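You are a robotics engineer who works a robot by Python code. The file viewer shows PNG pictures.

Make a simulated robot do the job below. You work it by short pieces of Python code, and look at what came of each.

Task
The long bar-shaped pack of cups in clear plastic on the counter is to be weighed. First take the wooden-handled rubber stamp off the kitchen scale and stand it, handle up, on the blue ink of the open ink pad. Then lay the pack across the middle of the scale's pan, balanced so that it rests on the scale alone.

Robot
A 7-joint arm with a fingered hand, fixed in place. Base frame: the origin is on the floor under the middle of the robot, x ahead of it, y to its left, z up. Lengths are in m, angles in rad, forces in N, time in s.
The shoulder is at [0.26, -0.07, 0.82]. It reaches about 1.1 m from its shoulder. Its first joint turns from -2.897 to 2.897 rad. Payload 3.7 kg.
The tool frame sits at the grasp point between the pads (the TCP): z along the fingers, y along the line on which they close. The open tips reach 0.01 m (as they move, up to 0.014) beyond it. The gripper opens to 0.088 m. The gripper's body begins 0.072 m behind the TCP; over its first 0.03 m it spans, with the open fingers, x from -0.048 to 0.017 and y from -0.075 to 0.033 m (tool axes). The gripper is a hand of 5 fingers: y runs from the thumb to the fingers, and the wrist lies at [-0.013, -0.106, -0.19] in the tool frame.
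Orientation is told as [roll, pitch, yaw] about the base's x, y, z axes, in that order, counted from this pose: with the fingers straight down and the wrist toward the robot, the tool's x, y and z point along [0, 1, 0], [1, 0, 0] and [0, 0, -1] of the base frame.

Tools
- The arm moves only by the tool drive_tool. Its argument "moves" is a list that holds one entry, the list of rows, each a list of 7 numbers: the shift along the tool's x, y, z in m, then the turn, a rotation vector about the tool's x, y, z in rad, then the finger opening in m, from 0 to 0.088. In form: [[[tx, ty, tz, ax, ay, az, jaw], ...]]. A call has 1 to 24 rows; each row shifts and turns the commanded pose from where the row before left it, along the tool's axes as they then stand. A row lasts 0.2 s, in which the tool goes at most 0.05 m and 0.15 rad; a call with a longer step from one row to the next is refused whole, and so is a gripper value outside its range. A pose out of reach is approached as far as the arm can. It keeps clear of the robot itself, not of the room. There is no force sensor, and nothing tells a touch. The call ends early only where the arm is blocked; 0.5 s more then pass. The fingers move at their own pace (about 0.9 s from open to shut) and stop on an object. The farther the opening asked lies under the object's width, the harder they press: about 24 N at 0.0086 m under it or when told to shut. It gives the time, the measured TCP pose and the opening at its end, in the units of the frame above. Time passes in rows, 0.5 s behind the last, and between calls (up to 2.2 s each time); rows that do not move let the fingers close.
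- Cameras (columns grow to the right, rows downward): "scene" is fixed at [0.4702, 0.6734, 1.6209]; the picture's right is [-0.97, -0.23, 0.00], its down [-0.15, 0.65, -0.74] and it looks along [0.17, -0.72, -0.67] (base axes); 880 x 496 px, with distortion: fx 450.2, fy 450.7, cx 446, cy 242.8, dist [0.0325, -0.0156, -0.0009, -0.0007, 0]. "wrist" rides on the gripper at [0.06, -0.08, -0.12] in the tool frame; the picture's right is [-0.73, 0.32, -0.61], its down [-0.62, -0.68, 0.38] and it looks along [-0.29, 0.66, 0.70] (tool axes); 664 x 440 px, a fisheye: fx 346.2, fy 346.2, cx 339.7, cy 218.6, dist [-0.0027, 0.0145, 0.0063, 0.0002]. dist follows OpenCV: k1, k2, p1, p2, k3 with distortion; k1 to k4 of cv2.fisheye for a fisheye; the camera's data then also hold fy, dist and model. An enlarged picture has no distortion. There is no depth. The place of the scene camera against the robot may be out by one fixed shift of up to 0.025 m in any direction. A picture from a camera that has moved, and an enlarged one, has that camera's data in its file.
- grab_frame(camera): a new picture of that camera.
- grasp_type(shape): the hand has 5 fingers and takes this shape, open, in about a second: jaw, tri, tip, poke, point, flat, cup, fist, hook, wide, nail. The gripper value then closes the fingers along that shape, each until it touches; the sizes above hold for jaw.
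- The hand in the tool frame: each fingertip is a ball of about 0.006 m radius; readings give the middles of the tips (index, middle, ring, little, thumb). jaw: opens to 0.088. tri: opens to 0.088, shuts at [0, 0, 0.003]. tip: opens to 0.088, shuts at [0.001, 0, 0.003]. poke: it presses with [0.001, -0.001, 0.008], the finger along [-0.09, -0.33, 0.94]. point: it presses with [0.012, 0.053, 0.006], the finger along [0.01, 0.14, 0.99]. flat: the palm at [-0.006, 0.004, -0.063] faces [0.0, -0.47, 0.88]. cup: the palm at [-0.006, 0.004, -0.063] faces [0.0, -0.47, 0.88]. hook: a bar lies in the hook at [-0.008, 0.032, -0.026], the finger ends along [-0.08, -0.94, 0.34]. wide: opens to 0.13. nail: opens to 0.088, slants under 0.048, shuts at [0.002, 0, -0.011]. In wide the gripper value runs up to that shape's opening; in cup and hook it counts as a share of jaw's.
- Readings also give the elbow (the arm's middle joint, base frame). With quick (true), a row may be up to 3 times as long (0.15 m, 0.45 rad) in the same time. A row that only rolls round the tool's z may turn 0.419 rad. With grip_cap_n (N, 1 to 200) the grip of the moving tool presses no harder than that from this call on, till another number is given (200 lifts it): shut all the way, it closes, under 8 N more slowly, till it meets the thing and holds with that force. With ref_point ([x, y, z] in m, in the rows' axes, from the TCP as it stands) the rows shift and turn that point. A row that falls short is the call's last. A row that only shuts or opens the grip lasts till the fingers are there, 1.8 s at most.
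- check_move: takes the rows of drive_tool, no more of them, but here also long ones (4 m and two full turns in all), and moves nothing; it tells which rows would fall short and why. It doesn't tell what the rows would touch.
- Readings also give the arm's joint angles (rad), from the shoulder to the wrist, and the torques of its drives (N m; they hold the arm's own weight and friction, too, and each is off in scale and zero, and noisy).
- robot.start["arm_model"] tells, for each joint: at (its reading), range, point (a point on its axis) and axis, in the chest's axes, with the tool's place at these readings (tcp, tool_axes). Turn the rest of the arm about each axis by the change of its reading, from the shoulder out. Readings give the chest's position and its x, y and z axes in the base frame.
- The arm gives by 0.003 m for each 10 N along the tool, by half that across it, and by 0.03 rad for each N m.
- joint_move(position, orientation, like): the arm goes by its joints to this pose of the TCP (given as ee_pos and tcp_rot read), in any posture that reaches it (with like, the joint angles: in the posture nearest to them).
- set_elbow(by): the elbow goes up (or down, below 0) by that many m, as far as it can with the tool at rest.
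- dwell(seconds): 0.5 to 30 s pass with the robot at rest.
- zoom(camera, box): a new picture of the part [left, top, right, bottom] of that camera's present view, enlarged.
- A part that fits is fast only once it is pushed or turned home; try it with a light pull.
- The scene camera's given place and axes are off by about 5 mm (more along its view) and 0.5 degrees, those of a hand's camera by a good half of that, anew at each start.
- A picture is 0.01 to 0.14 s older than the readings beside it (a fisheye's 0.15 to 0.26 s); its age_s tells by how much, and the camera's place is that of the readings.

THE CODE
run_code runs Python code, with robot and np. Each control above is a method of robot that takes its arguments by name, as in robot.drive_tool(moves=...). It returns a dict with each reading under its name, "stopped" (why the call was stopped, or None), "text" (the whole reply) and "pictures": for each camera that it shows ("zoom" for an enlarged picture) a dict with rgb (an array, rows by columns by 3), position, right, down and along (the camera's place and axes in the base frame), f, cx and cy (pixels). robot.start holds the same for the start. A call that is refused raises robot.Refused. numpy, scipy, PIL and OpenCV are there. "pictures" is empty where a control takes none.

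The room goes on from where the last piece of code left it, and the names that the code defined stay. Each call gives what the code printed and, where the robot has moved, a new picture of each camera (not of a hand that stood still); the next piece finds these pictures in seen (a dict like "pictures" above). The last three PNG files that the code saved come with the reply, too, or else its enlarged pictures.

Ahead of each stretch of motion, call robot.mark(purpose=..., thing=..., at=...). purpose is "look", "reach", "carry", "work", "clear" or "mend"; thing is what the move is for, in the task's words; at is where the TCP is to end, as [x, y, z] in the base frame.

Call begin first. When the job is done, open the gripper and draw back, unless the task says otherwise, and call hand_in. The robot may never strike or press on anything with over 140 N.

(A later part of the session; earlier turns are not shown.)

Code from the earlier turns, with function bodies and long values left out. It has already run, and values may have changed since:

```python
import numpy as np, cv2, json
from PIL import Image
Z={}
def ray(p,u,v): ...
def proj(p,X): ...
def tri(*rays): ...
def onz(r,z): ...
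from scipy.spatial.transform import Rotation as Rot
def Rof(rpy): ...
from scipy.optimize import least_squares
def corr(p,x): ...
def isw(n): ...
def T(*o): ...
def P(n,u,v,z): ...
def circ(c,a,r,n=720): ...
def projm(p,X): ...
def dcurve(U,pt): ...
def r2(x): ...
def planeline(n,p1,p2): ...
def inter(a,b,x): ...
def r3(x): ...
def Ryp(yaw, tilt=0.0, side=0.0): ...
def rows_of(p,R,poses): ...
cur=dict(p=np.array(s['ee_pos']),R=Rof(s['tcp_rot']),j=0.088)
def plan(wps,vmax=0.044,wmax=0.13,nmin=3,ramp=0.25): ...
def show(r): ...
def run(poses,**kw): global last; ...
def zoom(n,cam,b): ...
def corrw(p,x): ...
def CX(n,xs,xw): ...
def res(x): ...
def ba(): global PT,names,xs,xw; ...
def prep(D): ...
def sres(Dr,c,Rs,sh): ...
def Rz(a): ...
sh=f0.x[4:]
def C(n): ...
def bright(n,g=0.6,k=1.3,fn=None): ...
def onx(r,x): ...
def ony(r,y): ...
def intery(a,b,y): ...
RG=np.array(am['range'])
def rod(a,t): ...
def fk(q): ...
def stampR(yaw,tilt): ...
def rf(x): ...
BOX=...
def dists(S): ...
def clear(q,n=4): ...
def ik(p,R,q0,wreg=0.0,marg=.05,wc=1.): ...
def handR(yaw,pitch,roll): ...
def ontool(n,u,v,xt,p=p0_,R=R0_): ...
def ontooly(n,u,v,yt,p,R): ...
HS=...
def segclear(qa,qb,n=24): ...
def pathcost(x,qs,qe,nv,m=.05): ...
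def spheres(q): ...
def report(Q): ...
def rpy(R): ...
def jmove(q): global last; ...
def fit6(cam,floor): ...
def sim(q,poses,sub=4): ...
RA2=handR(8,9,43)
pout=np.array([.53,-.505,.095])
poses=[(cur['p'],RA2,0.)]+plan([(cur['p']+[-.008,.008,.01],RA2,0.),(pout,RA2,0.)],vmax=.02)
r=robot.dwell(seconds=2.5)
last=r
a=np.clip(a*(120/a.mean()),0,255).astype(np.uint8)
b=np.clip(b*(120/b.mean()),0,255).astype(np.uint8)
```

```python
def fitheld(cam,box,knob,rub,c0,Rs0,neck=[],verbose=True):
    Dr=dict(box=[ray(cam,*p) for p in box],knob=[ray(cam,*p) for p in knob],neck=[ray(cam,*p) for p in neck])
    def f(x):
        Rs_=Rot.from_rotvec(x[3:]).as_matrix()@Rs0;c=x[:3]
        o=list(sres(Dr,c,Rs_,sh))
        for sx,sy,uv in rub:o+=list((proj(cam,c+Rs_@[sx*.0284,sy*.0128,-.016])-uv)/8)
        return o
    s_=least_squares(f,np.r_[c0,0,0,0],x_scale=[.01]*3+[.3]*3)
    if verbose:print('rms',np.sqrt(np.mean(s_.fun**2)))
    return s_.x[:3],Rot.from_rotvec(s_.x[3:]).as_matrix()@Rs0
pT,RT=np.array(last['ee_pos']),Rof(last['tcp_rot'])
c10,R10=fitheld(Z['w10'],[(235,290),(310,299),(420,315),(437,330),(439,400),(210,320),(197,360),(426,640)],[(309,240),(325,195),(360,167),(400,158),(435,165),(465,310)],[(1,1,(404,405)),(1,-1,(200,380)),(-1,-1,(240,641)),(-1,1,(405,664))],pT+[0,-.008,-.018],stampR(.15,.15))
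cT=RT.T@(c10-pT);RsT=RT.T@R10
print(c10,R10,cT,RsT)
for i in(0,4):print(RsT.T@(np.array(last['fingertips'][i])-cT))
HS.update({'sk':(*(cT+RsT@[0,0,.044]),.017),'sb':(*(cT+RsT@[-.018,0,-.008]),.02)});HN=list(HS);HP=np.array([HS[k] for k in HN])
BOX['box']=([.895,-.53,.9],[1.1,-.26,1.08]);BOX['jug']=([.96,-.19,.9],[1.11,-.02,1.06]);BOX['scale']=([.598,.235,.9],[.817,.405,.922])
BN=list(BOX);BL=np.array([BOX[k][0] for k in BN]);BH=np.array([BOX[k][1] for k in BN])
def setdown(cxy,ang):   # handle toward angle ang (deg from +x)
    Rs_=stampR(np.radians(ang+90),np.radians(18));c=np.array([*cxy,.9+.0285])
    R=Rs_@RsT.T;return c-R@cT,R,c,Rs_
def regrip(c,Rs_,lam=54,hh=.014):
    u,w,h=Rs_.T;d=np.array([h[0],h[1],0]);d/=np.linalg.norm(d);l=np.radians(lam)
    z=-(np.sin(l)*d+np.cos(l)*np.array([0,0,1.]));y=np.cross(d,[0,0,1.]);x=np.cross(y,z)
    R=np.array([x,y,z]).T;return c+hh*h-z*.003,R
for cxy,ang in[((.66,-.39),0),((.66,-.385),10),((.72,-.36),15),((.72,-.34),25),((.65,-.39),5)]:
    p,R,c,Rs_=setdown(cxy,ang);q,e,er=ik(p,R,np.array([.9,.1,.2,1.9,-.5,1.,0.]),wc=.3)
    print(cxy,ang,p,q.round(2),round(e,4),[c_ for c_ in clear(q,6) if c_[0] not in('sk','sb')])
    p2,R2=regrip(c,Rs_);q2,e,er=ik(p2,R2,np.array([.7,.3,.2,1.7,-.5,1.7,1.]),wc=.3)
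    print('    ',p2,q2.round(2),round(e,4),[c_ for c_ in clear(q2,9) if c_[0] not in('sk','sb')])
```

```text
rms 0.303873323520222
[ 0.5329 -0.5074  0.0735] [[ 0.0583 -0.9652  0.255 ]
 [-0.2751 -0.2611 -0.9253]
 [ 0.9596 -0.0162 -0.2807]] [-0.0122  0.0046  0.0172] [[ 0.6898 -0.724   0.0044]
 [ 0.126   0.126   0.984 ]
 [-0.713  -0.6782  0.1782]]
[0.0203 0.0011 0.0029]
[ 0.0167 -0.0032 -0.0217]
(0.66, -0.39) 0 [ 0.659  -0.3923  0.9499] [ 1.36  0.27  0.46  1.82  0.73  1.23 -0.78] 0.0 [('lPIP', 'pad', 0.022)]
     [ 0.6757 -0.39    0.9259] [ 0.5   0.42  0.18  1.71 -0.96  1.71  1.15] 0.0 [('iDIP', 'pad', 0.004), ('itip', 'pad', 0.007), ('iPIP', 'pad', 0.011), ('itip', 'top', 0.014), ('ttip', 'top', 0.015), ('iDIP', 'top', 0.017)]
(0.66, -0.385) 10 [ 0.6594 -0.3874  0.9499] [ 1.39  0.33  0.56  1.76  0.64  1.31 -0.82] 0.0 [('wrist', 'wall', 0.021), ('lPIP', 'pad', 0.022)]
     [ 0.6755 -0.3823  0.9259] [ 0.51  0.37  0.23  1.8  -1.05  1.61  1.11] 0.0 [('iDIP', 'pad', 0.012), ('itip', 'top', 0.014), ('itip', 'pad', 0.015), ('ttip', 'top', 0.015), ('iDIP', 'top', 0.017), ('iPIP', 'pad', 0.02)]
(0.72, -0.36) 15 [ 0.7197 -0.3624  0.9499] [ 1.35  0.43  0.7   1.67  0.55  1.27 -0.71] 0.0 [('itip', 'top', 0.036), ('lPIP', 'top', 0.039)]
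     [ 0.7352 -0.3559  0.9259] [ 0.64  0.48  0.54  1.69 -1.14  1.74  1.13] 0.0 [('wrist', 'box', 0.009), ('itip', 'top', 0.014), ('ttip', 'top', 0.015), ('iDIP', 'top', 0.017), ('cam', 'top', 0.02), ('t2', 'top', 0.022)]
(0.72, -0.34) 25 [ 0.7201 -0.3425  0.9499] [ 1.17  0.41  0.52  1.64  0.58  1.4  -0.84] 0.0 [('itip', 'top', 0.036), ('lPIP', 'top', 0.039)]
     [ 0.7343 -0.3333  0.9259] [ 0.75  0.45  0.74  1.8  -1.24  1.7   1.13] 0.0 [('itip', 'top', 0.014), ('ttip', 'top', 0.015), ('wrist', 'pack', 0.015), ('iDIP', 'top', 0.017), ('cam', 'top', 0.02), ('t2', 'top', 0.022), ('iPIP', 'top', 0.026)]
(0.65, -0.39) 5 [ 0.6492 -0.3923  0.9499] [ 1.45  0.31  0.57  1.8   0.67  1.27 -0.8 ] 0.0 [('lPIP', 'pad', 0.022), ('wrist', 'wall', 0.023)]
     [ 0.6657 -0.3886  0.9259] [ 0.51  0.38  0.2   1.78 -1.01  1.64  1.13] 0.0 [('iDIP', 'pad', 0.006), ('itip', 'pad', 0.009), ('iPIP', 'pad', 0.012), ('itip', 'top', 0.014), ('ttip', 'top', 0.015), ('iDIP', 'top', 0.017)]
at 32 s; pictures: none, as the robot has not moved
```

```python
pS,RS,cS,RsS=setdown((.68,-.378),12)
hov=pS+[-.01,0,.045]
qh,e,er=ik(hov,RS,np.array([1.35,.3,.56,1.76,.64,1.31,-.82]),wc=.3);print(qh,e)
qn=np.array(last['joint angles']);g0=(RT.T@[0,0,-1.]+RS.T@[0,0,-1.]);g0/=np.linalg.norm(g0)
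def pc2(x,qs,qe,nv,m=.05):
    Q=[qs]+list(x.reshape(nv,7))+[qe];o=[]
    for a,b in zip(Q[:-1],Q[1:]):
        for t in np.linspace(0,1,14)[1:]:
            q=a+(b-a)*t;D=dists(spheres(q)[0]).min(1);o+=list(np.maximum(m-D,0)*30)
            o+=list((fk(q)[1].T@[0,0,-1.]-g0)*.5)
        o+=list((b-a)*.25)
    return np.array(o)
outs=[]
for x0 in([1.2,.95,.07,2.2,-.5,-.7,.6, 1.35,-.05,.2,2.2,.6,.6,-.6],[1.2,.9,.07,2.2,.5,-.3,-.6, 1.4,-.1,.3,2.1,.8,1.,-.8],[1.16,.97,.07,2.26,-.58,-.9,1., 1.2,-.2,.1,2.1,-.3,.6,.6]):
    lo=np.tile(RG[:,0]+.1,2);hi=np.tile(RG[:,1]-.1,2)
    sp=least_squares(pc2,x0,args=(qn,qh,2),bounds=(lo,hi),max_nfev=40)
    Q=[qn]+list(sp.x.reshape(2,7))+[qh];print(sp.cost);report(Q);outs.append(Q)
    print([[int(np.degrees(np.arccos(fk(a+(b-a)*t)[1].T@[0,0,-1.]@g0))) for t in(.25,.5,.75,1)] for a,b in zip(Q[:-1],Q[1:])])
```

```text
[ 1.3428  0.3058  0.5256  1.6732  0.6443  1.405  -0.7698] 1.5141423334015086e-15
5.054771449993956
[ 1.17  1.18  0.09  2.26 -0.24 -0.36  0.03] [ 0.4663 -0.3515  0.3396] 0.025 15 [('elbow', 'handle', 0.025), ('elbow', 'wall', 0.025), ('elbow', 'top', 0.037), ('fore', 'wall', 0.038)]
   dev 0.01890764084585878 sink 0.0
    [('upper', 'stand', 0.082), ('upper', 'stand', 0.116), ('wrist', 'stand', 0.124), ('wrist', 'stand', 0.111), ('wrist', 'stand', 0.09)]
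[ 1.59 -0.41  0.28  2.28  0.79  0.91 -0.14] [ 0.4945 -0.3501  1.0081] 0.04 15 [('cam', 'top', 0.04), ('rMCP', 'wall', 0.047), ('mMCP', 'wall', 0.048), ('lMCP', 'wall', 0.05)]
   dev 0.13836996818688768 sink 0.0
    [('wrist', 'stand', 0.165), ('sb', 'stand', 0.204), ('sb', 'stand', 0.225), ('sb', 'stand', 0.283), ('upper', 'stand', 0.293)]
[ 1.34  0.31  0.53  1.67  0.64  1.41 -0.77] [ 0.6695 -0.3804  0.9949] 0.025 29 [('wrist', 'wall', 0.025), ('sb', 'top', 0.038), ('sk', 'top', 0.042), ('sb', 'pad', 0.044)]
   dev 0.009285720414028276 sink 0.0
    [('upper', 'stand', 0.299), ('upper', 'stand', 0.302), ('upper', 'stand', 0.301), ('upper', 'stand', 0.297), ('upper', 'stand', 0.29)]
[[12, 23, 31, 36], [38, 32, 21, 7], [10, 9, 6, 0]]
5.3380382755537745
[ 1.17  1.16  0.08  2.27 -0.27 -0.37 -0.04] [ 0.4649 -0.3641  0.3471] 0.025 16 [('elbow', 'wall', 0.025), ('elbow', 'handle', 0.025), ('elbow', 'top', 0.031), ('fore', 'wall', 0.036)]
   dev 0.02198870372425987 sink 0.0
    [('upper', 'stand', 0.084), ('upper', 'stand', 0.118), ('wrist', 'stand', 0.13), ('wrist', 'stand', 0.116), ('wrist', 'stand', 0.095)]
[ 1.47 -0.39  0.2   2.2   0.69  1.25 -0.62] [ 0.479  -0.2892  1.0247] 0.044 0 [('elbow', 'wall', 0.044), ('fore0', 'top', 0.05), ('fore', 'top', 0.052), ('elbow', 'pad', 0.054)]
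   dev 0.14377551240191996 sink 0.0
    [('cam', 'stand', 0.164), ('sb', 'stand', 0.197), ('sb', 'stand', 0.212), ('sb', 'stand', 0.275), ('upper', 'stand', 0.295)]
[ 1.34  0.31  0.53  1.67  0.64  1.41 -0.77] [ 0.6695 -0.3804  0.9949] 0.025 29 [('wrist', 'wall', 0.025), ('sb', 'top', 0.038), ('sk', 'top', 0.042), ('sb', 'pad', 0.044)]
   dev 0.014465397033817697 sink 0.0
    [('upper', 'stand', 0.3), ('upper', 'stand', 0.302), ('upper', 'stand', 0.301), ('upper', 'stand', 0.297), ('upper', 'stand', 0.29)]
[[12, 23, 31, 36], [41, 37, 26, 15], [13, 10, 6, 0]]
5.363651411525197
[ 1.17  1.18  0.09  2.34 -0.32 -0.42  0.16] [ 0.4609 -0.3179  0.3514] 0.025 15 [('elbow', 'handle', 0.025), ('elbow', 'wall', 0.025), ('elbow', 'top', 0.037), ('fore0', 'wall', 0.041)]
   dev 0.015293631811213793 sink 0.0
    [('upper', 'stand', 0.083), ('upper', 'stand', 0.117), ('wrist', 'stand', 0.107), ('wrist', 'stand', 0.087), ('wrist', 'stand', 0.06)]
[ 1.44 -0.55  0.17  2.23 -0.01  0.95  1.03] [ 0.3928 -0.3541  1.0401] 0.031 15 [('cam', 'top', 0.031), ('cam', 'pad', 0.042), ('iMCP', 'wall', 0.042), ('mMCP', 'wall', 0.043)]
   dev 0.16643258082396592 sink 0.0
    [('wrist', 'stand', 0.152), ('sb', 'stand', 0.206), ('sb', 'stand', 0.245), ('upper', 'stand', 0.301), ('upper', 'stand', 0.284)]
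[ 1.34  0.31  0.53  1.67  0.64  1.41 -0.77] [ 0.6695 -0.3804  0.9949] 0.025 29 [('wrist', 'wall', 0.025), ('sb', 'top', 0.038), ('sk', 'top', 0.042), ('sb', 'pad', 0.044)]
   dev 0.006128335741897982 sink 0.0
    [('upper', 'stand', 0.295), ('upper', 'stand', 0.301), ('upper', 'stand', 0.302), ('upper', 'stand', 0.298), ('upper', 'stand', 0.29)]
[[11, 21, 29, 34], [37, 35, 29, 20], [29, 30, 20, 0]]
at 32 s; pictures: none, as the robot has not moved
```

```python
def keepR(yaw):  # present lean, turned to this tool yaw
    return Rot.from_euler('z',np.radians(yaw)-last['tcp_rot'][2]).as_matrix()@RT
def gdev(q): return np.degrees(np.arccos(np.clip(fk(q)[1].T@[0,0,-1.]@g0,-1,1)))
def c1(x):
    o=[]
    for t in np.linspace(0,1,14)[1:]:
        q=qn+(x-qn)*t;D=dists(spheres(q)[0]).min(1);o+=list(np.maximum(.05-D,0)*30);o+=list((fk(q)[1].T@[0,0,-1.]-g0)*1.5)
    o+=list((x-qn)*.2)+[(x[1]-.85)*10]
    return np.array(o)
for x0 in([1.16,.85,.07,2.3,-.5,-.8,1.],[1.2,.85,.07,2.2,1.0,-.7,-1.]):
    sp=least_squares(c1,x0,bounds=(RG[:,0]+.1,RG[:,1]-.1),max_nfev=50);qa=sp.x;print(sp.cost);report([qn,qa]);print([int(gdev(qn+(qa-qn)*t)) for t in(.25,.5,.75,1)],np.degrees(rpy(fk(qa)[1])))
    globals().setdefault('qas',[]).append(qa)
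```

```text
7.518978160791565
[ 1.16  1.05  0.01  2.37 -0.46 -0.55  0.73] [ 0.476  -0.3835  0.4009] 0.025 12 [('elbow', 'handle', 0.025), ('elbow', 'wall', 0.026), ('fore', 'wall', 0.032), ('fore0', 'wall', 0.036)]
   dev 0.03682678181029054 sink 0.0
    [('upper', 'stand', 0.089), ('upper', 'stand', 0.127), ('wrist', 'stand', 0.131), ('wrist', 'stand', 0.111), ('wrist', 'stand', 0.081)]
[6, 14, 21, 28] [ 18.991   27.7672 -73.8878]
8.066335494503855
[ 1.17  1.03  0.06  2.35 -0.52 -0.27  0.4 ] [ 0.4543 -0.3511  0.404 ] 0.025 12 [('elbow', 'handle', 0.025), ('elbow', 'wall', 0.025), ('fore', 'wall', 0.031), ('fore0', 'wall', 0.035)]
   dev 0.03243110926078315 sink 0.0
    [('upper', 'stand', 0.091), ('upper', 'stand', 0.13), ('wrist', 'stand', 0.14), ('wrist', 'stand', 0.122), ('sb', 'stand', 0.079)]
[10, 20, 29, 37] [ 12.6333  35.1653 -51.8919]
at 32 s; pictures: none, as the robot has not moved
```

```python
from scipy.spatial.transform import Slerp
def mk(x):
    w=x.reshape(-1,4)
    return [(w_[:3],keepR(w_[3]*100),0.) for w_ in w]+[(hov,RS,0.)]
def dense(wps,n=36):
    P_=plan(wps,vmax=.04,wmax=.12,ramp=.1);return P_
def simfast(q,poses):
    q=np.array(q,float);out=[]
    for p,R,_ in poses:
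        for it in range(3):
            P_,R_,pts,axs=fk(q)
            e=np.r_[p-P_,Rot.from_matrix(R@R_.T).as_rotvec()]
            J=np.vstack([np.cross(axs,P_-pts).T,axs.T]);q=q+np.linalg.pinv(J)@e*(.5 if it==0 else 1)
        out.append(q.copy())
    return out
def lin(wps,m=7):
    out=[];p,R=cur['p'],cur['R']
    for q,Q,j in wps:
        rv=Rot.from_matrix(Q@R.T).as_rotvec()
        for t in np.linspace(0,1,m+1)[1:]:out.append((p+(q-p)*t,Rot.from_rotvec(rv*t).as_matrix()@R,j))
        p,R=q,Q
    return out
def c3(x):
    qs_=simfast(qn,lin(mk(x),6));o=[]
    for q in qs_:
        o+=list(np.maximum(.05-dists(spheres(q)[0]).min(1),0)*30);o+=list(np.maximum(0,.12-np.minimum(q-RG[:,0],RG[:,1]-q))*10)
    o+=list(np.diff(np.vstack([qn]+qs_),axis=0).ravel()*.7)
    return np.array(o)
x0=np.array([[.5,-.46,.3,-.8],[.45,-.47,.6,-.8],[.42,-.45,.9,-.65],[.53,-.39,1.03,-.25]]).ravel()
sp=least_squares(c3,x0,max_nfev=25,x_scale=.1);xu=sp.x;print(sp.cost,xu.reshape(-1,4))
pu=dense(mk(xu));qs_=simfast(qn,pu)
for q_,p_ in zip(qs_,pu):print(p_[0].round(3),q_.round(2),clear(q_,2))
```

```text
1.332915284497099 [[ 0.4809 -0.4319  0.1543 -0.8421]
 [ 0.44   -0.498   0.6742 -0.7585]
 [ 0.4176 -0.4627  0.8723 -0.6449]
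 [ 0.5032 -0.32    1.0504 -0.257 ]]
[ 0.525 -0.497  0.099] [ 1.12  1.85 -0.12  1.54 -0.48 -1.11  1.12] [('sk', 'skirt', 0.037), ('sb', 'floor', 0.043)]
[ 0.515 -0.481  0.108] [ 1.12  1.84 -0.12  1.61 -0.46 -1.16  1.1 ] [('elbow', 'handle', 0.049), ('sb', 'floor', 0.052)]
[ 0.5   -0.456  0.123] [ 1.12  1.82 -0.12  1.7  -0.44 -1.23  1.06] [('elbow', 'handle', 0.047), ('elbow', 'wall', 0.051)]
[ 0.482 -0.433  0.149] [ 1.13  1.79 -0.13  1.82 -0.44 -1.31  1.03] [('elbow', 'handle', 0.044), ('elbow', 'wall', 0.045)]
[ 0.474 -0.433  0.188] [ 1.14  1.71 -0.14  1.93 -0.45 -1.34  1.03] [('elbow', 'wall', 0.035), ('elbow', 'handle', 0.037)]
[ 0.469 -0.437  0.227] [ 1.14  1.64 -0.16  2.02 -0.48 -1.36  1.03] [('elbow', 'wall', 0.028), ('elbow', 'handle', 0.032)]
[ 0.465 -0.443  0.266] [ 1.14  1.55 -0.18  2.1  -0.51 -1.37  1.04] [('elbow', 'wall', 0.024), ('elbow', 'handle', 0.029)]
[ 0.461 -0.449  0.305] [ 1.14  1.47 -0.21  2.17 -0.54 -1.36  1.05] [('elbow', 'wall', 0.023), ('elbow', 'handle', 0.028)]
[ 0.459 -0.456  0.344] [ 1.14  1.38 -0.23  2.24 -0.58 -1.35  1.06] [('elbow', 'wall', 0.025), ('elbow', 'top', 0.03)]
[ 0.457 -0.463  0.384] [ 1.13  1.29 -0.26  2.29 -0.63 -1.32  1.09] [('elbow', 'wall', 0.03), ('elbow', 'top', 0.033)]
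[ 0.455 -0.47   0.423] [ 1.13  1.19 -0.29  2.34 -0.68 -1.29  1.11] [('elbow', 'wall', 0.04), ('elbow', 'pad', 0.047)]
[ 0.453 -0.477  0.462] [ 1.13  1.1  -0.32  2.38 -0.74 -1.25  1.15] [('elbow', 'wall', 0.055), ('fore', 'wall', 0.062)]
[ 0.451 -0.483  0.501] [ 1.12  0.99 -0.34  2.41 -0.81 -1.2   1.19] [('sk', 'wall', 0.062), ('mMCP', 'wall', 0.068)]
[ 0.449 -0.488  0.541] [ 1.12  0.89 -0.37  2.43 -0.88 -1.14  1.24] [('sk', 'wall', 0.057), ('mMCP', 'wall', 0.061)]
[ 0.447 -0.493  0.58 ] [ 1.12  0.78 -0.4   2.45 -0.97 -1.08  1.3 ] [('sk', 'wall', 0.053), ('mMCP', 'wall', 0.056)]
[ 0.444 -0.496  0.62 ] [ 1.11  0.67 -0.42  2.45 -1.07 -1.02  1.38] [('sk', 'wall', 0.05), ('mMCP', 'wall', 0.052)]
[ 0.441 -0.498  0.659] [ 1.11  0.56 -0.44  2.45 -1.18 -0.96  1.47] [('sk', 'wall', 0.048), ('mMCP', 'wall', 0.05)]
[ 0.437 -0.497  0.699] [ 1.11  0.46 -0.46  2.44 -1.3  -0.91  1.58] [('sk', 'wall', 0.049), ('mMCP', 'wall', 0.049)]
[ 0.432 -0.493  0.738] [ 1.11  0.35 -0.48  2.43 -1.45 -0.87  1.7 ] [('rMCP', 'wall', 0.052), ('mMCP', 'wall', 0.052)]
[ 0.426 -0.487  0.777] [ 1.1   0.26 -0.5   2.41 -1.6  -0.86  1.83] [('rMCP', 'wall', 0.056), ('mMCP', 'wall', 0.057)]
[ 0.421 -0.479  0.815] [ 1.09  0.16 -0.51  2.39 -1.76 -0.86  1.97] [('rMCP', 'wall', 0.063), ('mMCP', 'wall', 0.064)]
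[ 0.418 -0.468  0.854] [ 1.08  0.08 -0.52  2.35 -1.91 -0.89  2.1 ] [('rMCP', 'wall', 0.07), ('mMCP', 'wall', 0.072)]
[ 0.419 -0.455  0.891] [ 1.06  0.   -0.52  2.32 -2.04 -0.94  2.22] [('rMCP', 'wall', 0.081), ('lMCP', 'wall', 0.082)]
[ 0.424 -0.434  0.924] [ 1.05 -0.07 -0.5   2.29 -2.15 -0.99  2.32] [('sk', 'top', 0.089), ('sk', 'pad', 0.095)]
[ 0.433 -0.411  0.955] [ 1.03 -0.14 -0.47  2.26 -2.23 -1.05  2.39] [('sk', 'top', 0.08), ('sk', 'pad', 0.083)]
[ 0.443 -0.386  0.984] [ 1.   -0.19 -0.43  2.23 -2.29 -1.11  2.45] [('sk', 'pad', 0.077), ('sk', 'top', 0.078)]
[ 0.457 -0.36   1.011] [ 0.98 -0.23 -0.39  2.2  -2.33 -1.19  2.5 ] [('sk', 'top', 0.084), ('sk', 'pad', 0.086)]
[ 0.475 -0.336  1.035] [ 0.94 -0.25 -0.35  2.15 -2.35 -1.26  2.52] [('sk', 'top', 0.093), ('sk', 'pad', 0.106)]
[ 0.494 -0.322  1.049] [ 0.9  -0.23 -0.33  2.11 -2.35 -1.32  2.51] [('sk', 'top', 0.1), ('sb', 'top', 0.114)]
[ 0.517 -0.321  1.05 ] [ 0.86 -0.17 -0.31  2.06 -2.34 -1.37  2.45] [('sk', 'top', 0.098), ('sb', 'top', 0.104)]
[ 0.548 -0.327  1.046] [ 0.83 -0.09 -0.29  1.99 -2.33 -1.42  2.4 ] [('sb', 'top', 0.091), ('sk', 'top', 0.094)]
[ 0.585 -0.338  1.036] [ 0.8   0.01 -0.26  1.91 -2.33 -1.45  2.34] [('sb', 'top', 0.079), ('sk', 'top', 0.084)]
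[ 0.619 -0.353  1.023] [ 0.77  0.12 -0.24  1.82 -2.32 -1.48  2.3 ] [('wrist', 'wall', 0.063), ('sb', 'top', 0.066)]
[ 0.645 -0.366  1.01 ] [ 0.76  0.2  -0.22  1.75 -2.33 -1.51  2.26] [('wrist', 'wall', 0.044), ('sb', 'top', 0.052)]
[ 0.662 -0.376  1.   ] [ 0.76  0.25 -0.21  1.7  -2.33 -1.52  2.24] [('wrist', 'wall', 0.031), ('sb', 'top', 0.043)]
[ 0.67  -0.38   0.995] [ 0.76  0.28 -0.21  1.67 -2.33 -1.53  2.23] [('wrist', 'wall', 0.025), ('sb', 'top', 0.038)]
at 32 s; pictures: none, as the robot has not moved
```

```python
def c4(x):
    w=x[:4];qb=x[4:]
    ps=lin([(np.array([.481,-.432,.154]),keepR(-84),0.),(w[:3],keepR(w[3]*100),0.)],5)
    qs_=simfast(qn,ps);qa=qs_[-1];o=[]
    seq=qs_+[qa+(qb-qa)*t for t in np.linspace(0,1,12)[1:]]+[qb+(qh-qb)*t for t in np.linspace(0,1,7)[1:]]
    for q in seq:
        o+=list(np.maximum(.05-dists(spheres(q)[0]).min(1),0)*30);o+=list((fk(q)[1].T@[0,0,-1.]-g0)*1.2);o+=list(np.maximum(0,.12-np.minimum(q-RG[:,0],RG[:,1]-q))*10)
    o+=list(np.diff(np.vstack([qn]+seq),axis=0).ravel()*.7)
    return np.array(o)
best=None
for x0 in([.42,-.48,.7,-.95, 1.3,-.4,.2,2.1,.3,1.0,0.],[.40,-.48,.8,-1.05, 1.3,-.3,.2,2.1,.0,.6,.5]):
    sp=least_squares(c4,x0,max_nfev=40,x_scale=.1);x=sp.x;print(sp.cost,x)
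    ps=lin([(np.array([.481,-.432,.154]),keepR(-84),0.),(x[:3],keepR(x[3]*100),0.)],8);qs_=simfast(qn,ps)
    print(min(clear(q,1)[0][2] for q in qs_),qs_[-1]);Q=[qs_[-1],x[4:],qh];report(Q)
    print([[int(gdev(a+(b-a)*t)) for t in(.25,.5,.75,1)] for a,b in zip(Q[:-1],Q[1:])])
    if best is None or sp.cost<best[0]:best=(sp.cost,x)
```

```text
2.8020652141870754 [ 0.4967 -0.5127  0.7875 -1.024   1.1089 -0.8945  0.2343  2.3944  0.791
  0.9484  0.3563]
0.025 [ 1.1268  0.1581 -0.1061  2.4779 -0.608  -0.3726  1.543 ]
[ 1.11 -0.89  0.23  2.39  0.79  0.95  0.36] [ 0.5325 -0.1121  1.0726] 0.029 1 [('sk', 'wall', 0.029), ('sk', 'handle', 0.033), ('itip', 'handle', 0.046), ('iDIP', 'handle', 0.05)]
   dev 0.07358417758057079 sink 0.0
    [('upper', 'stand', 0.302), ('upper', 'stand', 0.3), ('upper', 'stand', 0.29), ('upper', 'stand', 0.274), ('upper', 'stand', 0.251)]
[ 1.34  0.31  0.53  1.67  0.64  1.41 -0.77] [ 0.6695 -0.3804  0.9949] 0.025 29 [('wrist', 'wall', 0.025), ('sb', 'top', 0.038), ('sk', 'top', 0.042), ('sb', 'pad', 0.044)]
   dev 0.037935421804787664 sink 0.0
    [('upper', 'stand', 0.276), ('upper', 'stand', 0.293), ('upper', 'stand', 0.301), ('upper', 'stand', 0.3), ('upper', 'stand', 0.29)]
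[[6, 4, 1, 4], [6, 11, 9, 0]]
3.064685106224836 [ 0.4992 -0.5109  0.8224 -1.0837  1.2307 -0.6241  0.1816  2.3302  0.5162
  0.6875  0.6127]
0.025 [ 1.0739  0.0677 -0.1018  2.464  -0.3724 -0.2356  1.4338]
[ 1.23 -0.62  0.18  2.33  0.52  0.69  0.61] [ 0.5185 -0.2922  1.0581] 0.032 0 [('sk', 'wall', 0.032), ('sk', 'handle', 0.032), ('itip', 'handle', 0.045), ('iDIP', 'handle', 0.049)]
   dev 0.043918566861920284 sink 0.0
    [('upper', 'stand', 0.302), ('upper', 'stand', 0.301), ('upper', 'stand', 0.297), ('upper', 'stand', 0.289), ('upper', 'stand', 0.279)]
[ 1.34  0.31  0.53  1.67  0.64  1.41 -0.77] [ 0.6695 -0.3804  0.9949] 0.025 29 [('wrist', 'wall', 0.025), ('sb', 'top', 0.038), ('sk', 'top', 0.042), ('sb', 'pad', 0.044)]
   dev 0.017815516971389257 sink 0.0
    [('upper', 'stand', 0.292), ('upper', 'stand', 0.3), ('upper', 'stand', 0.302), ('upper', 'stand', 0.299), ('upper', 'stand', 0.29)]
[[2, 2, 1, 1], [11, 16, 12, 0]]
at 32 s; pictures: none, as the robot has not moved
```

```python
up=plan([(np.array([.483,-.44,.16]),keepR(-84),0.),(np.array([.478,-.465,.5]),keepR(-94),0.),(np.array([.482,-.503,.825]),keepR(-106),0.)],vmax=.04,ramp=.15)
qs_=simfast(qn,up);print(len(up))
for q_,p_ in zip(qs_,up):print(p_[0].round(3),q_.round(2),clear(q_,2))
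qb=np.array([1.23,-.55,.18,2.3,.52,.75,.45]);report([qs_[-1],qb]);print([int(gdev(qs_[-1]+(qb-qs_[-1])*t)) for t in(.25,.5,.75,1)])
ck=robot.check_move(moves=[rows_of(cur['p'],cur['R'],up)])['text'];print(ck)
```

```text
22
[ 0.525 -0.497  0.1  ] [ 1.12  1.85 -0.12  1.55 -0.48 -1.11  1.13] [('sk', 'skirt', 0.037), ('sb', 'floor', 0.044)]
[ 0.513 -0.481  0.111] [ 1.12  1.83 -0.12  1.62 -0.47 -1.16  1.1 ] [('elbow', 'handle', 0.048), ('elbow', 'wall', 0.053)]
[ 0.496 -0.457  0.13 ] [ 1.13  1.81 -0.13  1.72 -0.46 -1.24  1.06] [('elbow', 'handle', 0.046), ('elbow', 'wall', 0.048)]
[ 0.483 -0.44   0.162] [ 1.13  1.76 -0.13  1.85 -0.45 -1.3   1.04] [('elbow', 'wall', 0.041), ('elbow', 'handle', 0.041)]
[ 0.481 -0.441  0.202] [ 1.13  1.68 -0.13  1.95 -0.44 -1.33  1.03] [('elbow', 'wall', 0.033), ('elbow', 'handle', 0.033)]
[ 0.48  -0.443  0.241] [ 1.13  1.6  -0.13  2.05 -0.43 -1.35  1.03] [('elbow', 'wall', 0.027), ('elbow', 'handle', 0.028)]
[ 0.48  -0.446  0.281] [ 1.13  1.52 -0.14  2.14 -0.43 -1.35  1.04] [('elbow', 'wall', 0.025), ('elbow', 'handle', 0.026)]
[ 0.479 -0.449  0.321] [ 1.13  1.43 -0.14  2.22 -0.42 -1.35  1.04] [('elbow', 'wall', 0.025), ('elbow', 'top', 0.026)]
[ 0.479 -0.452  0.361] [ 1.13  1.34 -0.15  2.29 -0.42 -1.34  1.06] [('elbow', 'top', 0.026), ('elbow', 'wall', 0.029)]
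[ 0.478 -0.456  0.4  ] [ 1.13  1.24 -0.15  2.36 -0.42 -1.31  1.07] [('elbow', 'top', 0.033), ('elbow', 'pad', 0.035)]
[ 0.478 -0.459  0.44 ] [ 1.13  1.14 -0.16  2.43 -0.42 -1.28  1.09] [('elbow', 'wall', 0.049), ('elbow', 'pad', 0.052)]
[ 0.478 -0.463  0.48 ] [ 1.12  1.04 -0.17  2.48 -0.42 -1.23  1.12] [('wrist', 'stand', 0.056), ('elbow', 'wall', 0.067)]
[ 0.478 -0.467  0.519] [ 1.12  0.92 -0.18  2.53 -0.42 -1.16  1.15] [('wrist', 'stand', 0.066), ('sk', 'wall', 0.076)]
[ 0.478 -0.471  0.559] [ 1.11  0.81 -0.18  2.56 -0.43 -1.08  1.18] [('sk', 'wall', 0.072), ('wrist', 'stand', 0.087)]
[ 0.478 -0.475  0.599] [ 1.1   0.68 -0.19  2.59 -0.43 -0.99  1.22] [('sk', 'wall', 0.067), ('iPIP', 'wall', 0.085)]
[ 0.479 -0.479  0.638] [ 1.09  0.55 -0.2   2.6  -0.44 -0.87  1.26] [('sk', 'wall', 0.063), ('sk', 'handle', 0.067)]
[ 0.479 -0.484  0.678] [ 1.09  0.43 -0.19  2.6  -0.46 -0.75  1.31] [('sk', 'handle', 0.053), ('sk', 'wall', 0.058)]
[ 0.48  -0.489  0.717] [ 1.08  0.31 -0.19  2.58 -0.47 -0.62  1.36] [('sk', 'handle', 0.051), ('sk', 'wall', 0.053)]
[ 0.48  -0.494  0.757] [ 1.09  0.2  -0.17  2.56 -0.51 -0.48  1.43] [('sk', 'wall', 0.048), ('sk', 'handle', 0.05)]
[ 0.481 -0.498  0.792] [ 1.1   0.11 -0.15  2.53 -0.55 -0.37  1.51] [('sk', 'wall', 0.044), ('sk', 'handle', 0.049)]
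[ 0.482 -0.502  0.814] [ 1.1   0.06 -0.13  2.5  -0.61 -0.29  1.59] [('sk', 'wall', 0.041), ('sk', 'handle', 0.048)]
[ 0.482 -0.503  0.825] [ 1.11  0.04 -0.12  2.49 -0.65 -0.26  1.63] [('sk', 'wall', 0.039), ('sk', 'handle', 0.048)]
[ 1.23 -0.55  0.18  2.3   0.52  0.75  0.45] [ 0.5236 -0.2983  1.0422] 0.037 2 [('sk', 'wall', 0.037), ('sk', 'handle', 0.055), ('iPIP', 'wall', 0.059), ('iDIP', 'wall', 0.06)]
   dev 0.0493812495786239 sink 0.0
    [('upper', 'stand', 0.302), ('upper', 'stand', 0.301), ('upper', 'stand', 0.298), ('upper', 'stand', 0.292), ('upper', 'stand', 0.285)]
[6, 8, 8, 5]
would fall short: row 15, 16, 17, 18, 19 (row 15: joint 4 at its end (1 is at the shoulder); short by 0.04 m and 0.017 rad; another posture of the arm reaches the last pose)
fingertips at the last pose, as now bent (base frame): [[0.482, -0.513, 0.822], [0.444, -0.495, 0.856], [0.431, -0.488, 0.852], [0.422, -0.485, 0.848], [0.489, -0.489, 0.826]]
at 32 s; pictures: scene, wrist
```

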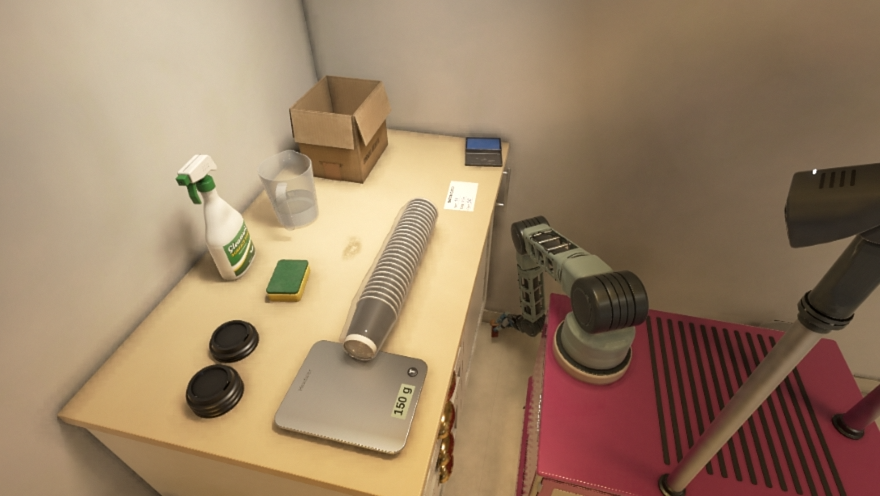

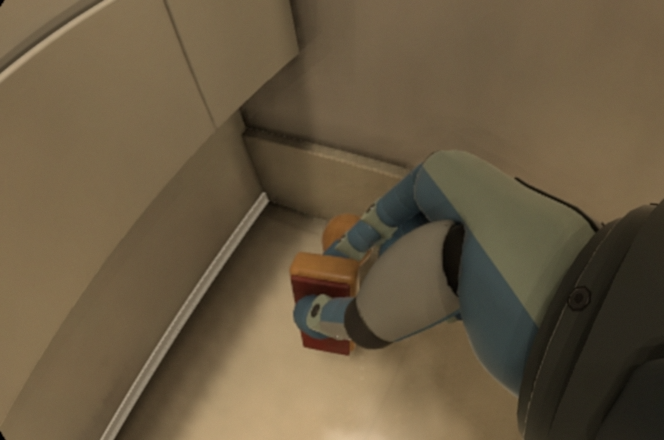

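```python
up=plan([(np.array([.483,-.44,.16]),keepR(-83),0.),(np.array([.476,-.46,.36]),keepR(-80),0.),(np.array([.472,-.50,.6]),keepR(-78),0.),(np.array([.482,-.507,.72]),keepR(-90),0.),(np.array([.484,-.507,.84]),keepR(-104),0.)],vmax=.04,ramp=.15)
qs_=simfast(qn,up);print(len(up))
for q_,p_ in zip(qs_,up):print(p_[0].round(3),q_.round(2),clear(q_,2))
report([qs_[-1],qb]);print([int(gdev(qs_[-1]+(qb-qs_[-1])*t)) for t in(.25,.5,.75,1)])
ck=robot.check_move(moves=[rows_of(cur['p'],cur['R'],up)])['text'];print(ck)
```

```text
23
[ 0.525 -0.497  0.099] [ 1.12  1.85 -0.12  1.54 -0.48 -1.11  1.13] [('sk', 'skirt', 0.037), ('sb', 'floor', 0.043)]
[ 0.514 -0.481  0.109] [ 1.12  1.83 -0.12  1.61 -0.47 -1.16  1.1 ] [('elbow', 'handle', 0.049), ('sk', 'skirt', 0.053)]
[ 0.498 -0.459  0.127] [ 1.13  1.81 -0.13  1.71 -0.46 -1.23  1.07] [('elbow', 'handle', 0.046), ('elbow', 'wall', 0.049)]
[ 0.483 -0.44   0.157] [ 1.13  1.77 -0.14  1.83 -0.46 -1.3   1.04] [('elbow', 'handle', 0.041), ('elbow', 'wall', 0.042)]
[ 0.48  -0.441  0.196] [ 1.13  1.69 -0.15  1.93 -0.48 -1.32  1.04] [('elbow', 'handle', 0.033), ('elbow', 'wall', 0.034)]
[ 0.479 -0.445  0.234] [ 1.13  1.61 -0.17  2.01 -0.5  -1.33  1.04] [('elbow', 'handle', 0.027), ('elbow', 'wall', 0.029)]
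[ 0.478 -0.449  0.273] [ 1.12  1.53 -0.18  2.09 -0.53 -1.33  1.04] [('elbow', 'handle', 0.024), ('elbow', 'wall', 0.027)]
[ 0.477 -0.454  0.312] [ 1.12  1.44 -0.2   2.16 -0.56 -1.33  1.05] [('elbow', 'top', 0.023), ('elbow', 'handle', 0.023)]
[ 0.476 -0.459  0.351] [ 1.11  1.36 -0.22  2.22 -0.6  -1.31  1.07] [('elbow', 'top', 0.02), ('elbow', 'pad', 0.027)]
[ 0.475 -0.464  0.389] [ 1.11  1.27 -0.25  2.28 -0.64 -1.29  1.09] [('elbow', 'top', 0.025), ('elbow', 'pad', 0.028)]
[ 0.474 -0.471  0.428] [ 1.11  1.17 -0.27  2.33 -0.69 -1.25  1.12] [('elbow', 'pad', 0.041), ('elbow', 'top', 0.044)]
[ 0.474 -0.478  0.466] [ 1.1   1.07 -0.29  2.36 -0.74 -1.21  1.15] [('elbow', 'wall', 0.063), ('fore', 'wall', 0.065)]
[ 0.473 -0.486  0.504] [ 1.1   0.97 -0.32  2.39 -0.8  -1.16  1.2 ] [('sk', 'wall', 0.059), ('mMCP', 'wall', 0.063)]
[ 0.472 -0.493  0.542] [ 1.1   0.87 -0.34  2.41 -0.86 -1.1   1.25] [('sk', 'wall', 0.053), ('mMCP', 'wall', 0.056)]
[ 0.472 -0.498  0.581] [ 1.09  0.77 -0.36  2.42 -0.93 -1.03  1.32] [('sk', 'wall', 0.047), ('mMCP', 'wall', 0.051)]
[ 0.473 -0.502  0.62 ] [ 1.08  0.66 -0.37  2.44 -0.98 -0.96  1.39] [('sk', 'wall', 0.044), ('mMCP', 'wall', 0.048)]
[ 0.476 -0.505  0.659] [ 1.05  0.55 -0.38  2.46 -0.98 -0.88  1.47] [('sk', 'wall', 0.04), ('sk', 'handle', 0.042)]
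[ 0.481 -0.507  0.697] [ 1.01  0.43 -0.39  2.48 -0.94 -0.77  1.55] [('sk', 'handle', 0.035), ('sk', 'wall', 0.037)]
[ 0.482 -0.507  0.736] [ 0.98  0.32 -0.39  2.49 -0.92 -0.64  1.63] [('sk', 'wall', 0.036), ('sk', 'handle', 0.036)]
[ 0.483 -0.507  0.775] [ 0.95  0.2  -0.38  2.49 -0.91 -0.51  1.71] [('sk', 'wall', 0.035), ('sk', 'handle', 0.039)]
[ 0.484 -0.507  0.808] [ 0.92  0.11 -0.37  2.48 -0.9  -0.38  1.78] [('sk', 'wall', 0.035), ('sk', 'handle', 0.041)]
[ 0.484 -0.507  0.83 ] [ 0.91  0.05 -0.35  2.46 -0.91 -0.29  1.84] [('sk', 'wall', 0.035), ('sk', 'handle', 0.043)]
[ 0.484 -0.507  0.84 ] [ 0.9   0.02 -0.34  2.46 -0.91 -0.25  1.87] [('sk', 'wall', 0.035), ('sk', 'handle', 0.044)]
[ 1.23 -0.55  0.18  2.3   0.52  0.75  0.45] [ 0.5236 -0.2983  1.0422] 0.03 4 [('sk', 'wall', 0.03), ('iPIP', 'wall', 0.053), ('iDIP', 'wall', 0.054), ('itip', 'wall', 0.059)]
   dev 0.05990862382232282 sink 0.0
    [('upper', 'stand', 0.302), ('upper', 'stand', 0.301), ('upper', 'stand', 0.298), ('upper', 'stand', 0.292), ('upper', 'stand', 0.285)]
[6, 8, 7, 5]
every row is in reach
fingertips at the last pose, as now bent (base frame): [[0.485, -0.517, 0.837], [0.446, -0.501, 0.871], [0.433, -0.494, 0.867], [0.423, -0.491, 0.863], [0.491, -0.493, 0.841]]
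at 32 s; pictures: scene, wrist
```

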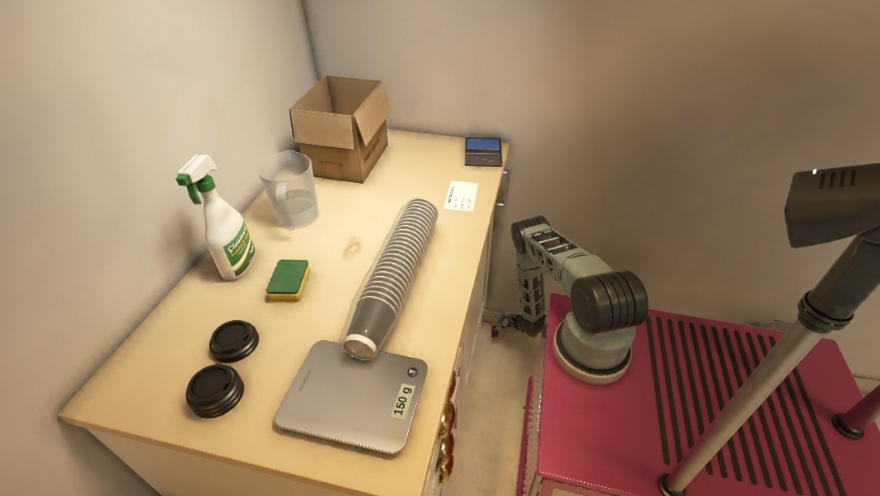

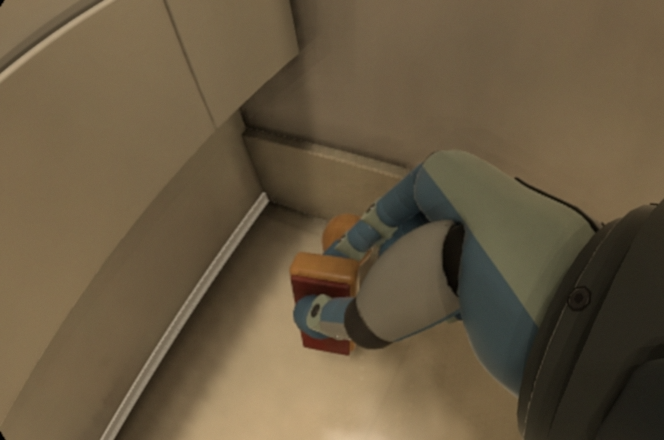

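```python
up=plan([(np.array([.481,-.44,.16]),keepR(-83),0.),(np.array([.468,-.46,.36]),keepR(-81),0.),(np.array([.47,-.50,.6]),keepR(-78),0.),(np.array([.482,-.507,.72]),keepR(-90),0.),(np.array([.484,-.505,.84]),keepR(-104),0.)],vmax=.04,ramp=.15)
qs_=simfast(qn,up);print(min(clear(q,1)[0][2] for q in qs_),max(q[3] for q in qs_))
robot.mark(purpose='mend',thing='wooden-handled rubber stamp',at=list(map(float,pS)))
r=run(up);print(qs_[-1])
zoom('w11','wrist',[240,170,420,350])
```

```text
0.025 2.48997473700316
stopped None
time 36.7
ee_pos [0.4855, -0.5037, 0.8399]
tcp_rot [0.748, 0.155, -1.815]
finger_gap 0.0123
fingertips [[0.001, 0.0102, 0.0025], [-0.0072, -0.0019, -0.0486], [-0.0207, -0.0038, -0.0556], [-0.0306, -0.0039, -0.0591], [-0.0004, -0.015, 0.0019]]
joint angles [0.904, 0.016, -0.335, 2.463, -0.876, -0.244, 1.834]
joint torques [-0.38, -11.21, 0.52, -8.42, 0.14, -0.54, -0.09]
elbow [0.2762, -0.1166, 1.2879]
rows 23 err [ 0.0015  0.0013 -0.0001] [-0.0027  0.0017  0.0003]
[ 0.892   0.0204 -0.3533  2.4598 -0.9013 -0.2463  1.8571]
w11 {'f': 1185.2, 'cx': 369.5, 'cy': 174.3}
at 37 s; pictures: scene, wrist, 088_zoom.png
```

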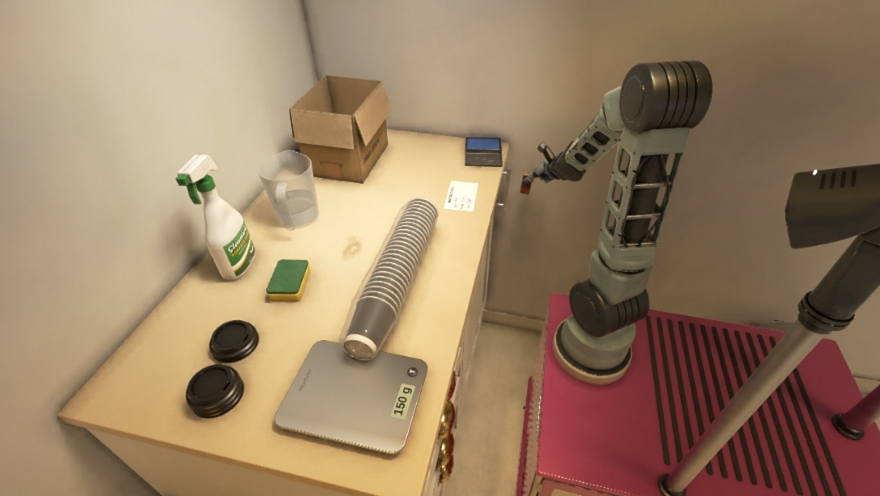

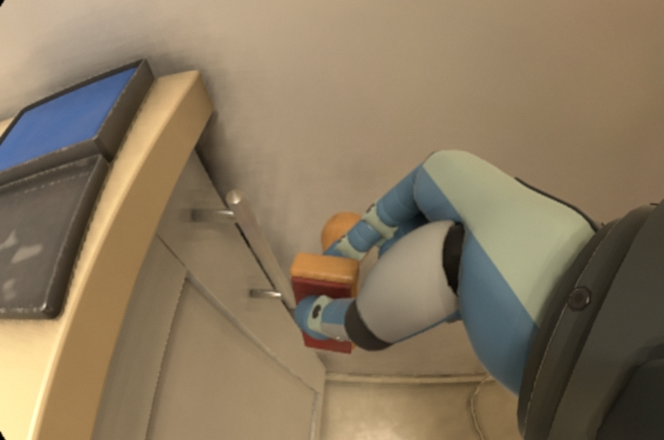

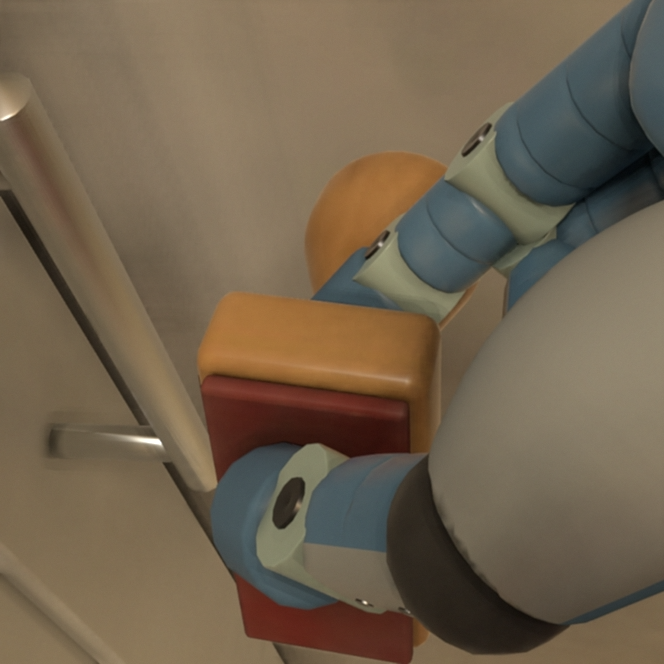

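```python
qn=np.array(last['joint angles'])
qb=np.array([1.2,-.55,.14,2.3,.52,.78,.42]);report([qn,qb])
r=jmove(qb)
assert r['finger_gap']>.008 and not r['stopped']
ps=plan([(hov+[0,0,-.02],RS,0.)],vmax=.035,wmax=.12)
qs_=simfast(last['joint angles'],ps)
for q_,p_ in zip(qs_,ps):print(p_[0].round(3),q_.round(2),clear(q_,2),int(gdev(q_)))
```

```text
[ 1.2  -0.55  0.14  2.3   0.52  0.78  0.42] [ 0.5167 -0.2948  1.0421] 0.033 3 [('sk', 'wall', 0.033), ('sk', 'handle', 0.056), ('iPIP', 'wall', 0.056), ('iDIP', 'wall', 0.057)]
   dev 0.05791922808948212 sink 0.0
    [('upper', 'stand', 0.302), ('upper', 'stand', 0.301), ('upper', 'stand', 0.297), ('upper', 'stand', 0.292), ('upper', 'stand', 0.285)]
Traceback (most recent call last):
  File "code53", line 4, in <module>
    r=jmove(qb)
  File "code32", line 7, in jmove
    r=robot.joint_move(position=list(map(float,p)),orientation=list(map(float,rpy(R))),like=list(map(float,q)));last=r
Refused: it found no way there; nothing moved
at 37 s; pictures: scene, wrist
```

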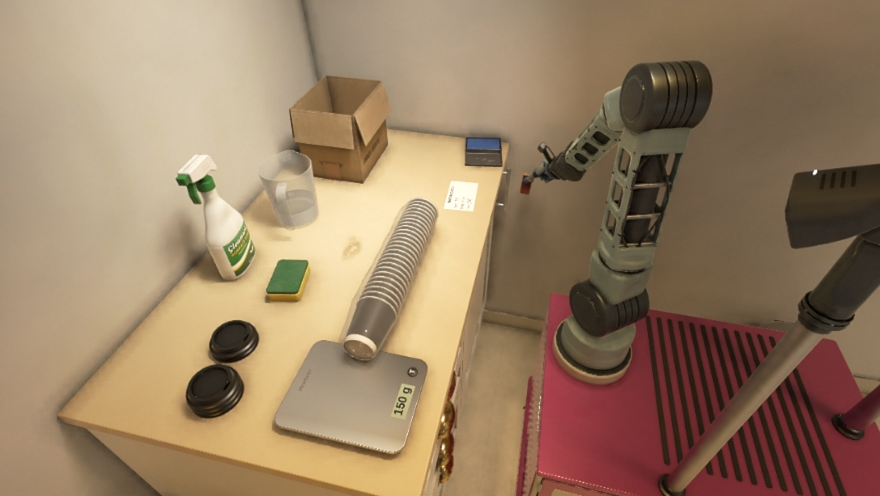

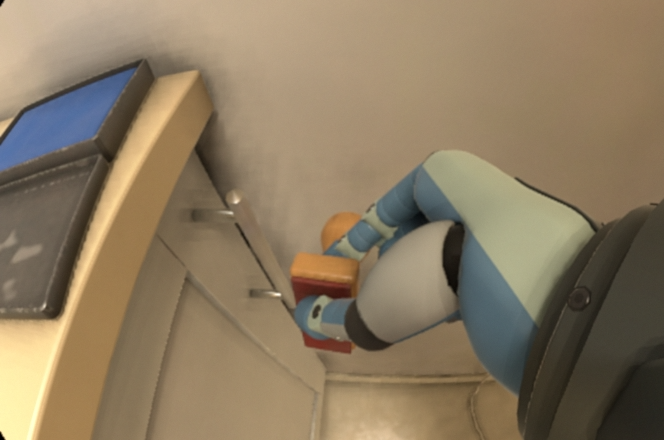

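```python
print('mast foot',P('s3ped',400,475,.617))
for z in(1.1,1.2,1.3):print(z,onz(ray(C('s0'),790,210),z))
def c5(qb):
    o=[]
    seq=[qn+(qb-qn)*t for t in np.linspace(0,1,12)[1:]]+[qb+(qh-qb)*t for t in np.linspace(0,1,8)[1:]]
    for q in seq:
        o+=list(np.maximum(.045-dists(spheres(q)[0]).min(1),0)*30);o+=list((fk(q)[1].T@[0,0,-1.]-g0)*1.2);o+=[max(0,-.28-q[1])*20,max(0,.35-qb[5])*5]
    o+=list(np.diff(np.vstack([qn]+seq),axis=0).ravel()*.7)
    return np.array(o)
for x0 in([1.1,-.25,.1,2.1,.4,.6,.5],[.9,-.25,-.1,2.1,0,.5,1.]):
    sp=least_squares(c5,x0,max_nfev=50);qb=sp.x;print(sp.cost);report([qn,qb,qh]);print([[int(gdev(a+(b-a)*t)) for t in(.25,.5,.75,1)] for a,b in((qn,qb),(qb,qh))])
```

```text
mast foot [0.1048 0.2223 0.617 ]
1.1 [ 0.0091 -0.1017  1.1   ]
1.2 [0.0994 0.0506 1.2   ]
1.3 [0.1897 0.203  1.3   ]
1.184969833277046
[ 1.41 -0.29  0.09  2.37  1.36  0.71 -0.5 ] [ 0.5154 -0.4147  1.0094] 0.027 4 [('sk', 'wall', 0.027), ('iPIP', 'wall', 0.05), ('iDIP', 'wall', 0.05), ('itip', 'wall', 0.055)]
   dev 0.06505393340340071 sink 0.0
    [('upper', 'stand', 0.302), ('sb', 'stand', 0.292), ('sb', 'stand', 0.288), ('upper', 'stand', 0.3), ('upper', 'stand', 0.299)]
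[ 1.34  0.31  0.53  1.67  0.64  1.41 -0.77] [ 0.6695 -0.3804  0.9949] 0.025 29 [('wrist', 'wall', 0.025), ('sb', 'top', 0.038), ('sk', 'top', 0.042), ('sb', 'pad', 0.044)]
   dev 0.0061648169856688955 sink 0.0
    [('upper', 'stand', 0.301), ('upper', 'stand', 0.302), ('upper', 'stand', 0.3), ('upper', 'stand', 0.296), ('upper', 'stand', 0.29)]
[[8, 11, 7, 13], [8, 3, 0, 0]]
1.1849698330603826
[ 1.41 -0.29  0.09  2.37  1.36  0.71 -0.5 ] [ 0.5154 -0.4147  1.0094] 0.027 4 [('sk', 'wall', 0.027), ('iPIP', 'wall', 0.05), ('iDIP', 'wall', 0.05), ('itip', 'wall', 0.055)]
   dev 0.06505378835107896 sink 0.0
    [('upper', 'stand', 0.302), ('sb', 'stand', 0.292), ('sb', 'stand', 0.288), ('upper', 'stand', 0.3), ('upper', 'stand', 0.299)]
[ 1.34  0.31  0.53  1.67  0.64  1.41 -0.77] [ 0.6695 -0.3804  0.9949] 0.025 29 [('wrist', 'wall', 0.025), ('sb', 'top', 0.038), ('sk', 'top', 0.042), ('sb', 'pad', 0.044)]
   dev 0.006165137896299442 sink 0.0
    [('upper', 'stand', 0.301), ('upper', 'stand', 0.302), ('upper', 'stand', 0.3), ('upper', 'stand', 0.296), ('upper', 'stand', 0.29)]
[[8, 11, 7, 13], [8, 3, 0, 0]]
at 37 s; pictures: none, as the robot has not moved
```

```python
r=jmove(qb)
assert r['finger_gap']>.008 and not r['stopped']
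ps=plan([(cur['p']+[.07,.02,.0],Rot.from_rotvec(Rot.from_matrix(RS@cur['R'].T).as_rotvec()*.5).as_matrix()@cur['R'],0.),(pS+[0,0,.02],RS,0.)],vmax=.035,wmax=.12)
qs_=simfast(last['joint angles'],ps)
for q_,p_ in zip(qs_,ps):print(p_[0].round(3),q_.round(2),clear(q_,2),int(gdev(q_)))
```

```text
Traceback (most recent call last):
  File "code55", line 2, in <module>
    r=jmove(qb)
  File "code32", line 7, in jmove
    r=robot.joint_move(position=list(map(float,p)),orientation=list(map(float,rpy(R))),like=list(map(float,q)));last=r
Refused: it found no way there; nothing moved
at 37 s; pictures: scene, wrist
```

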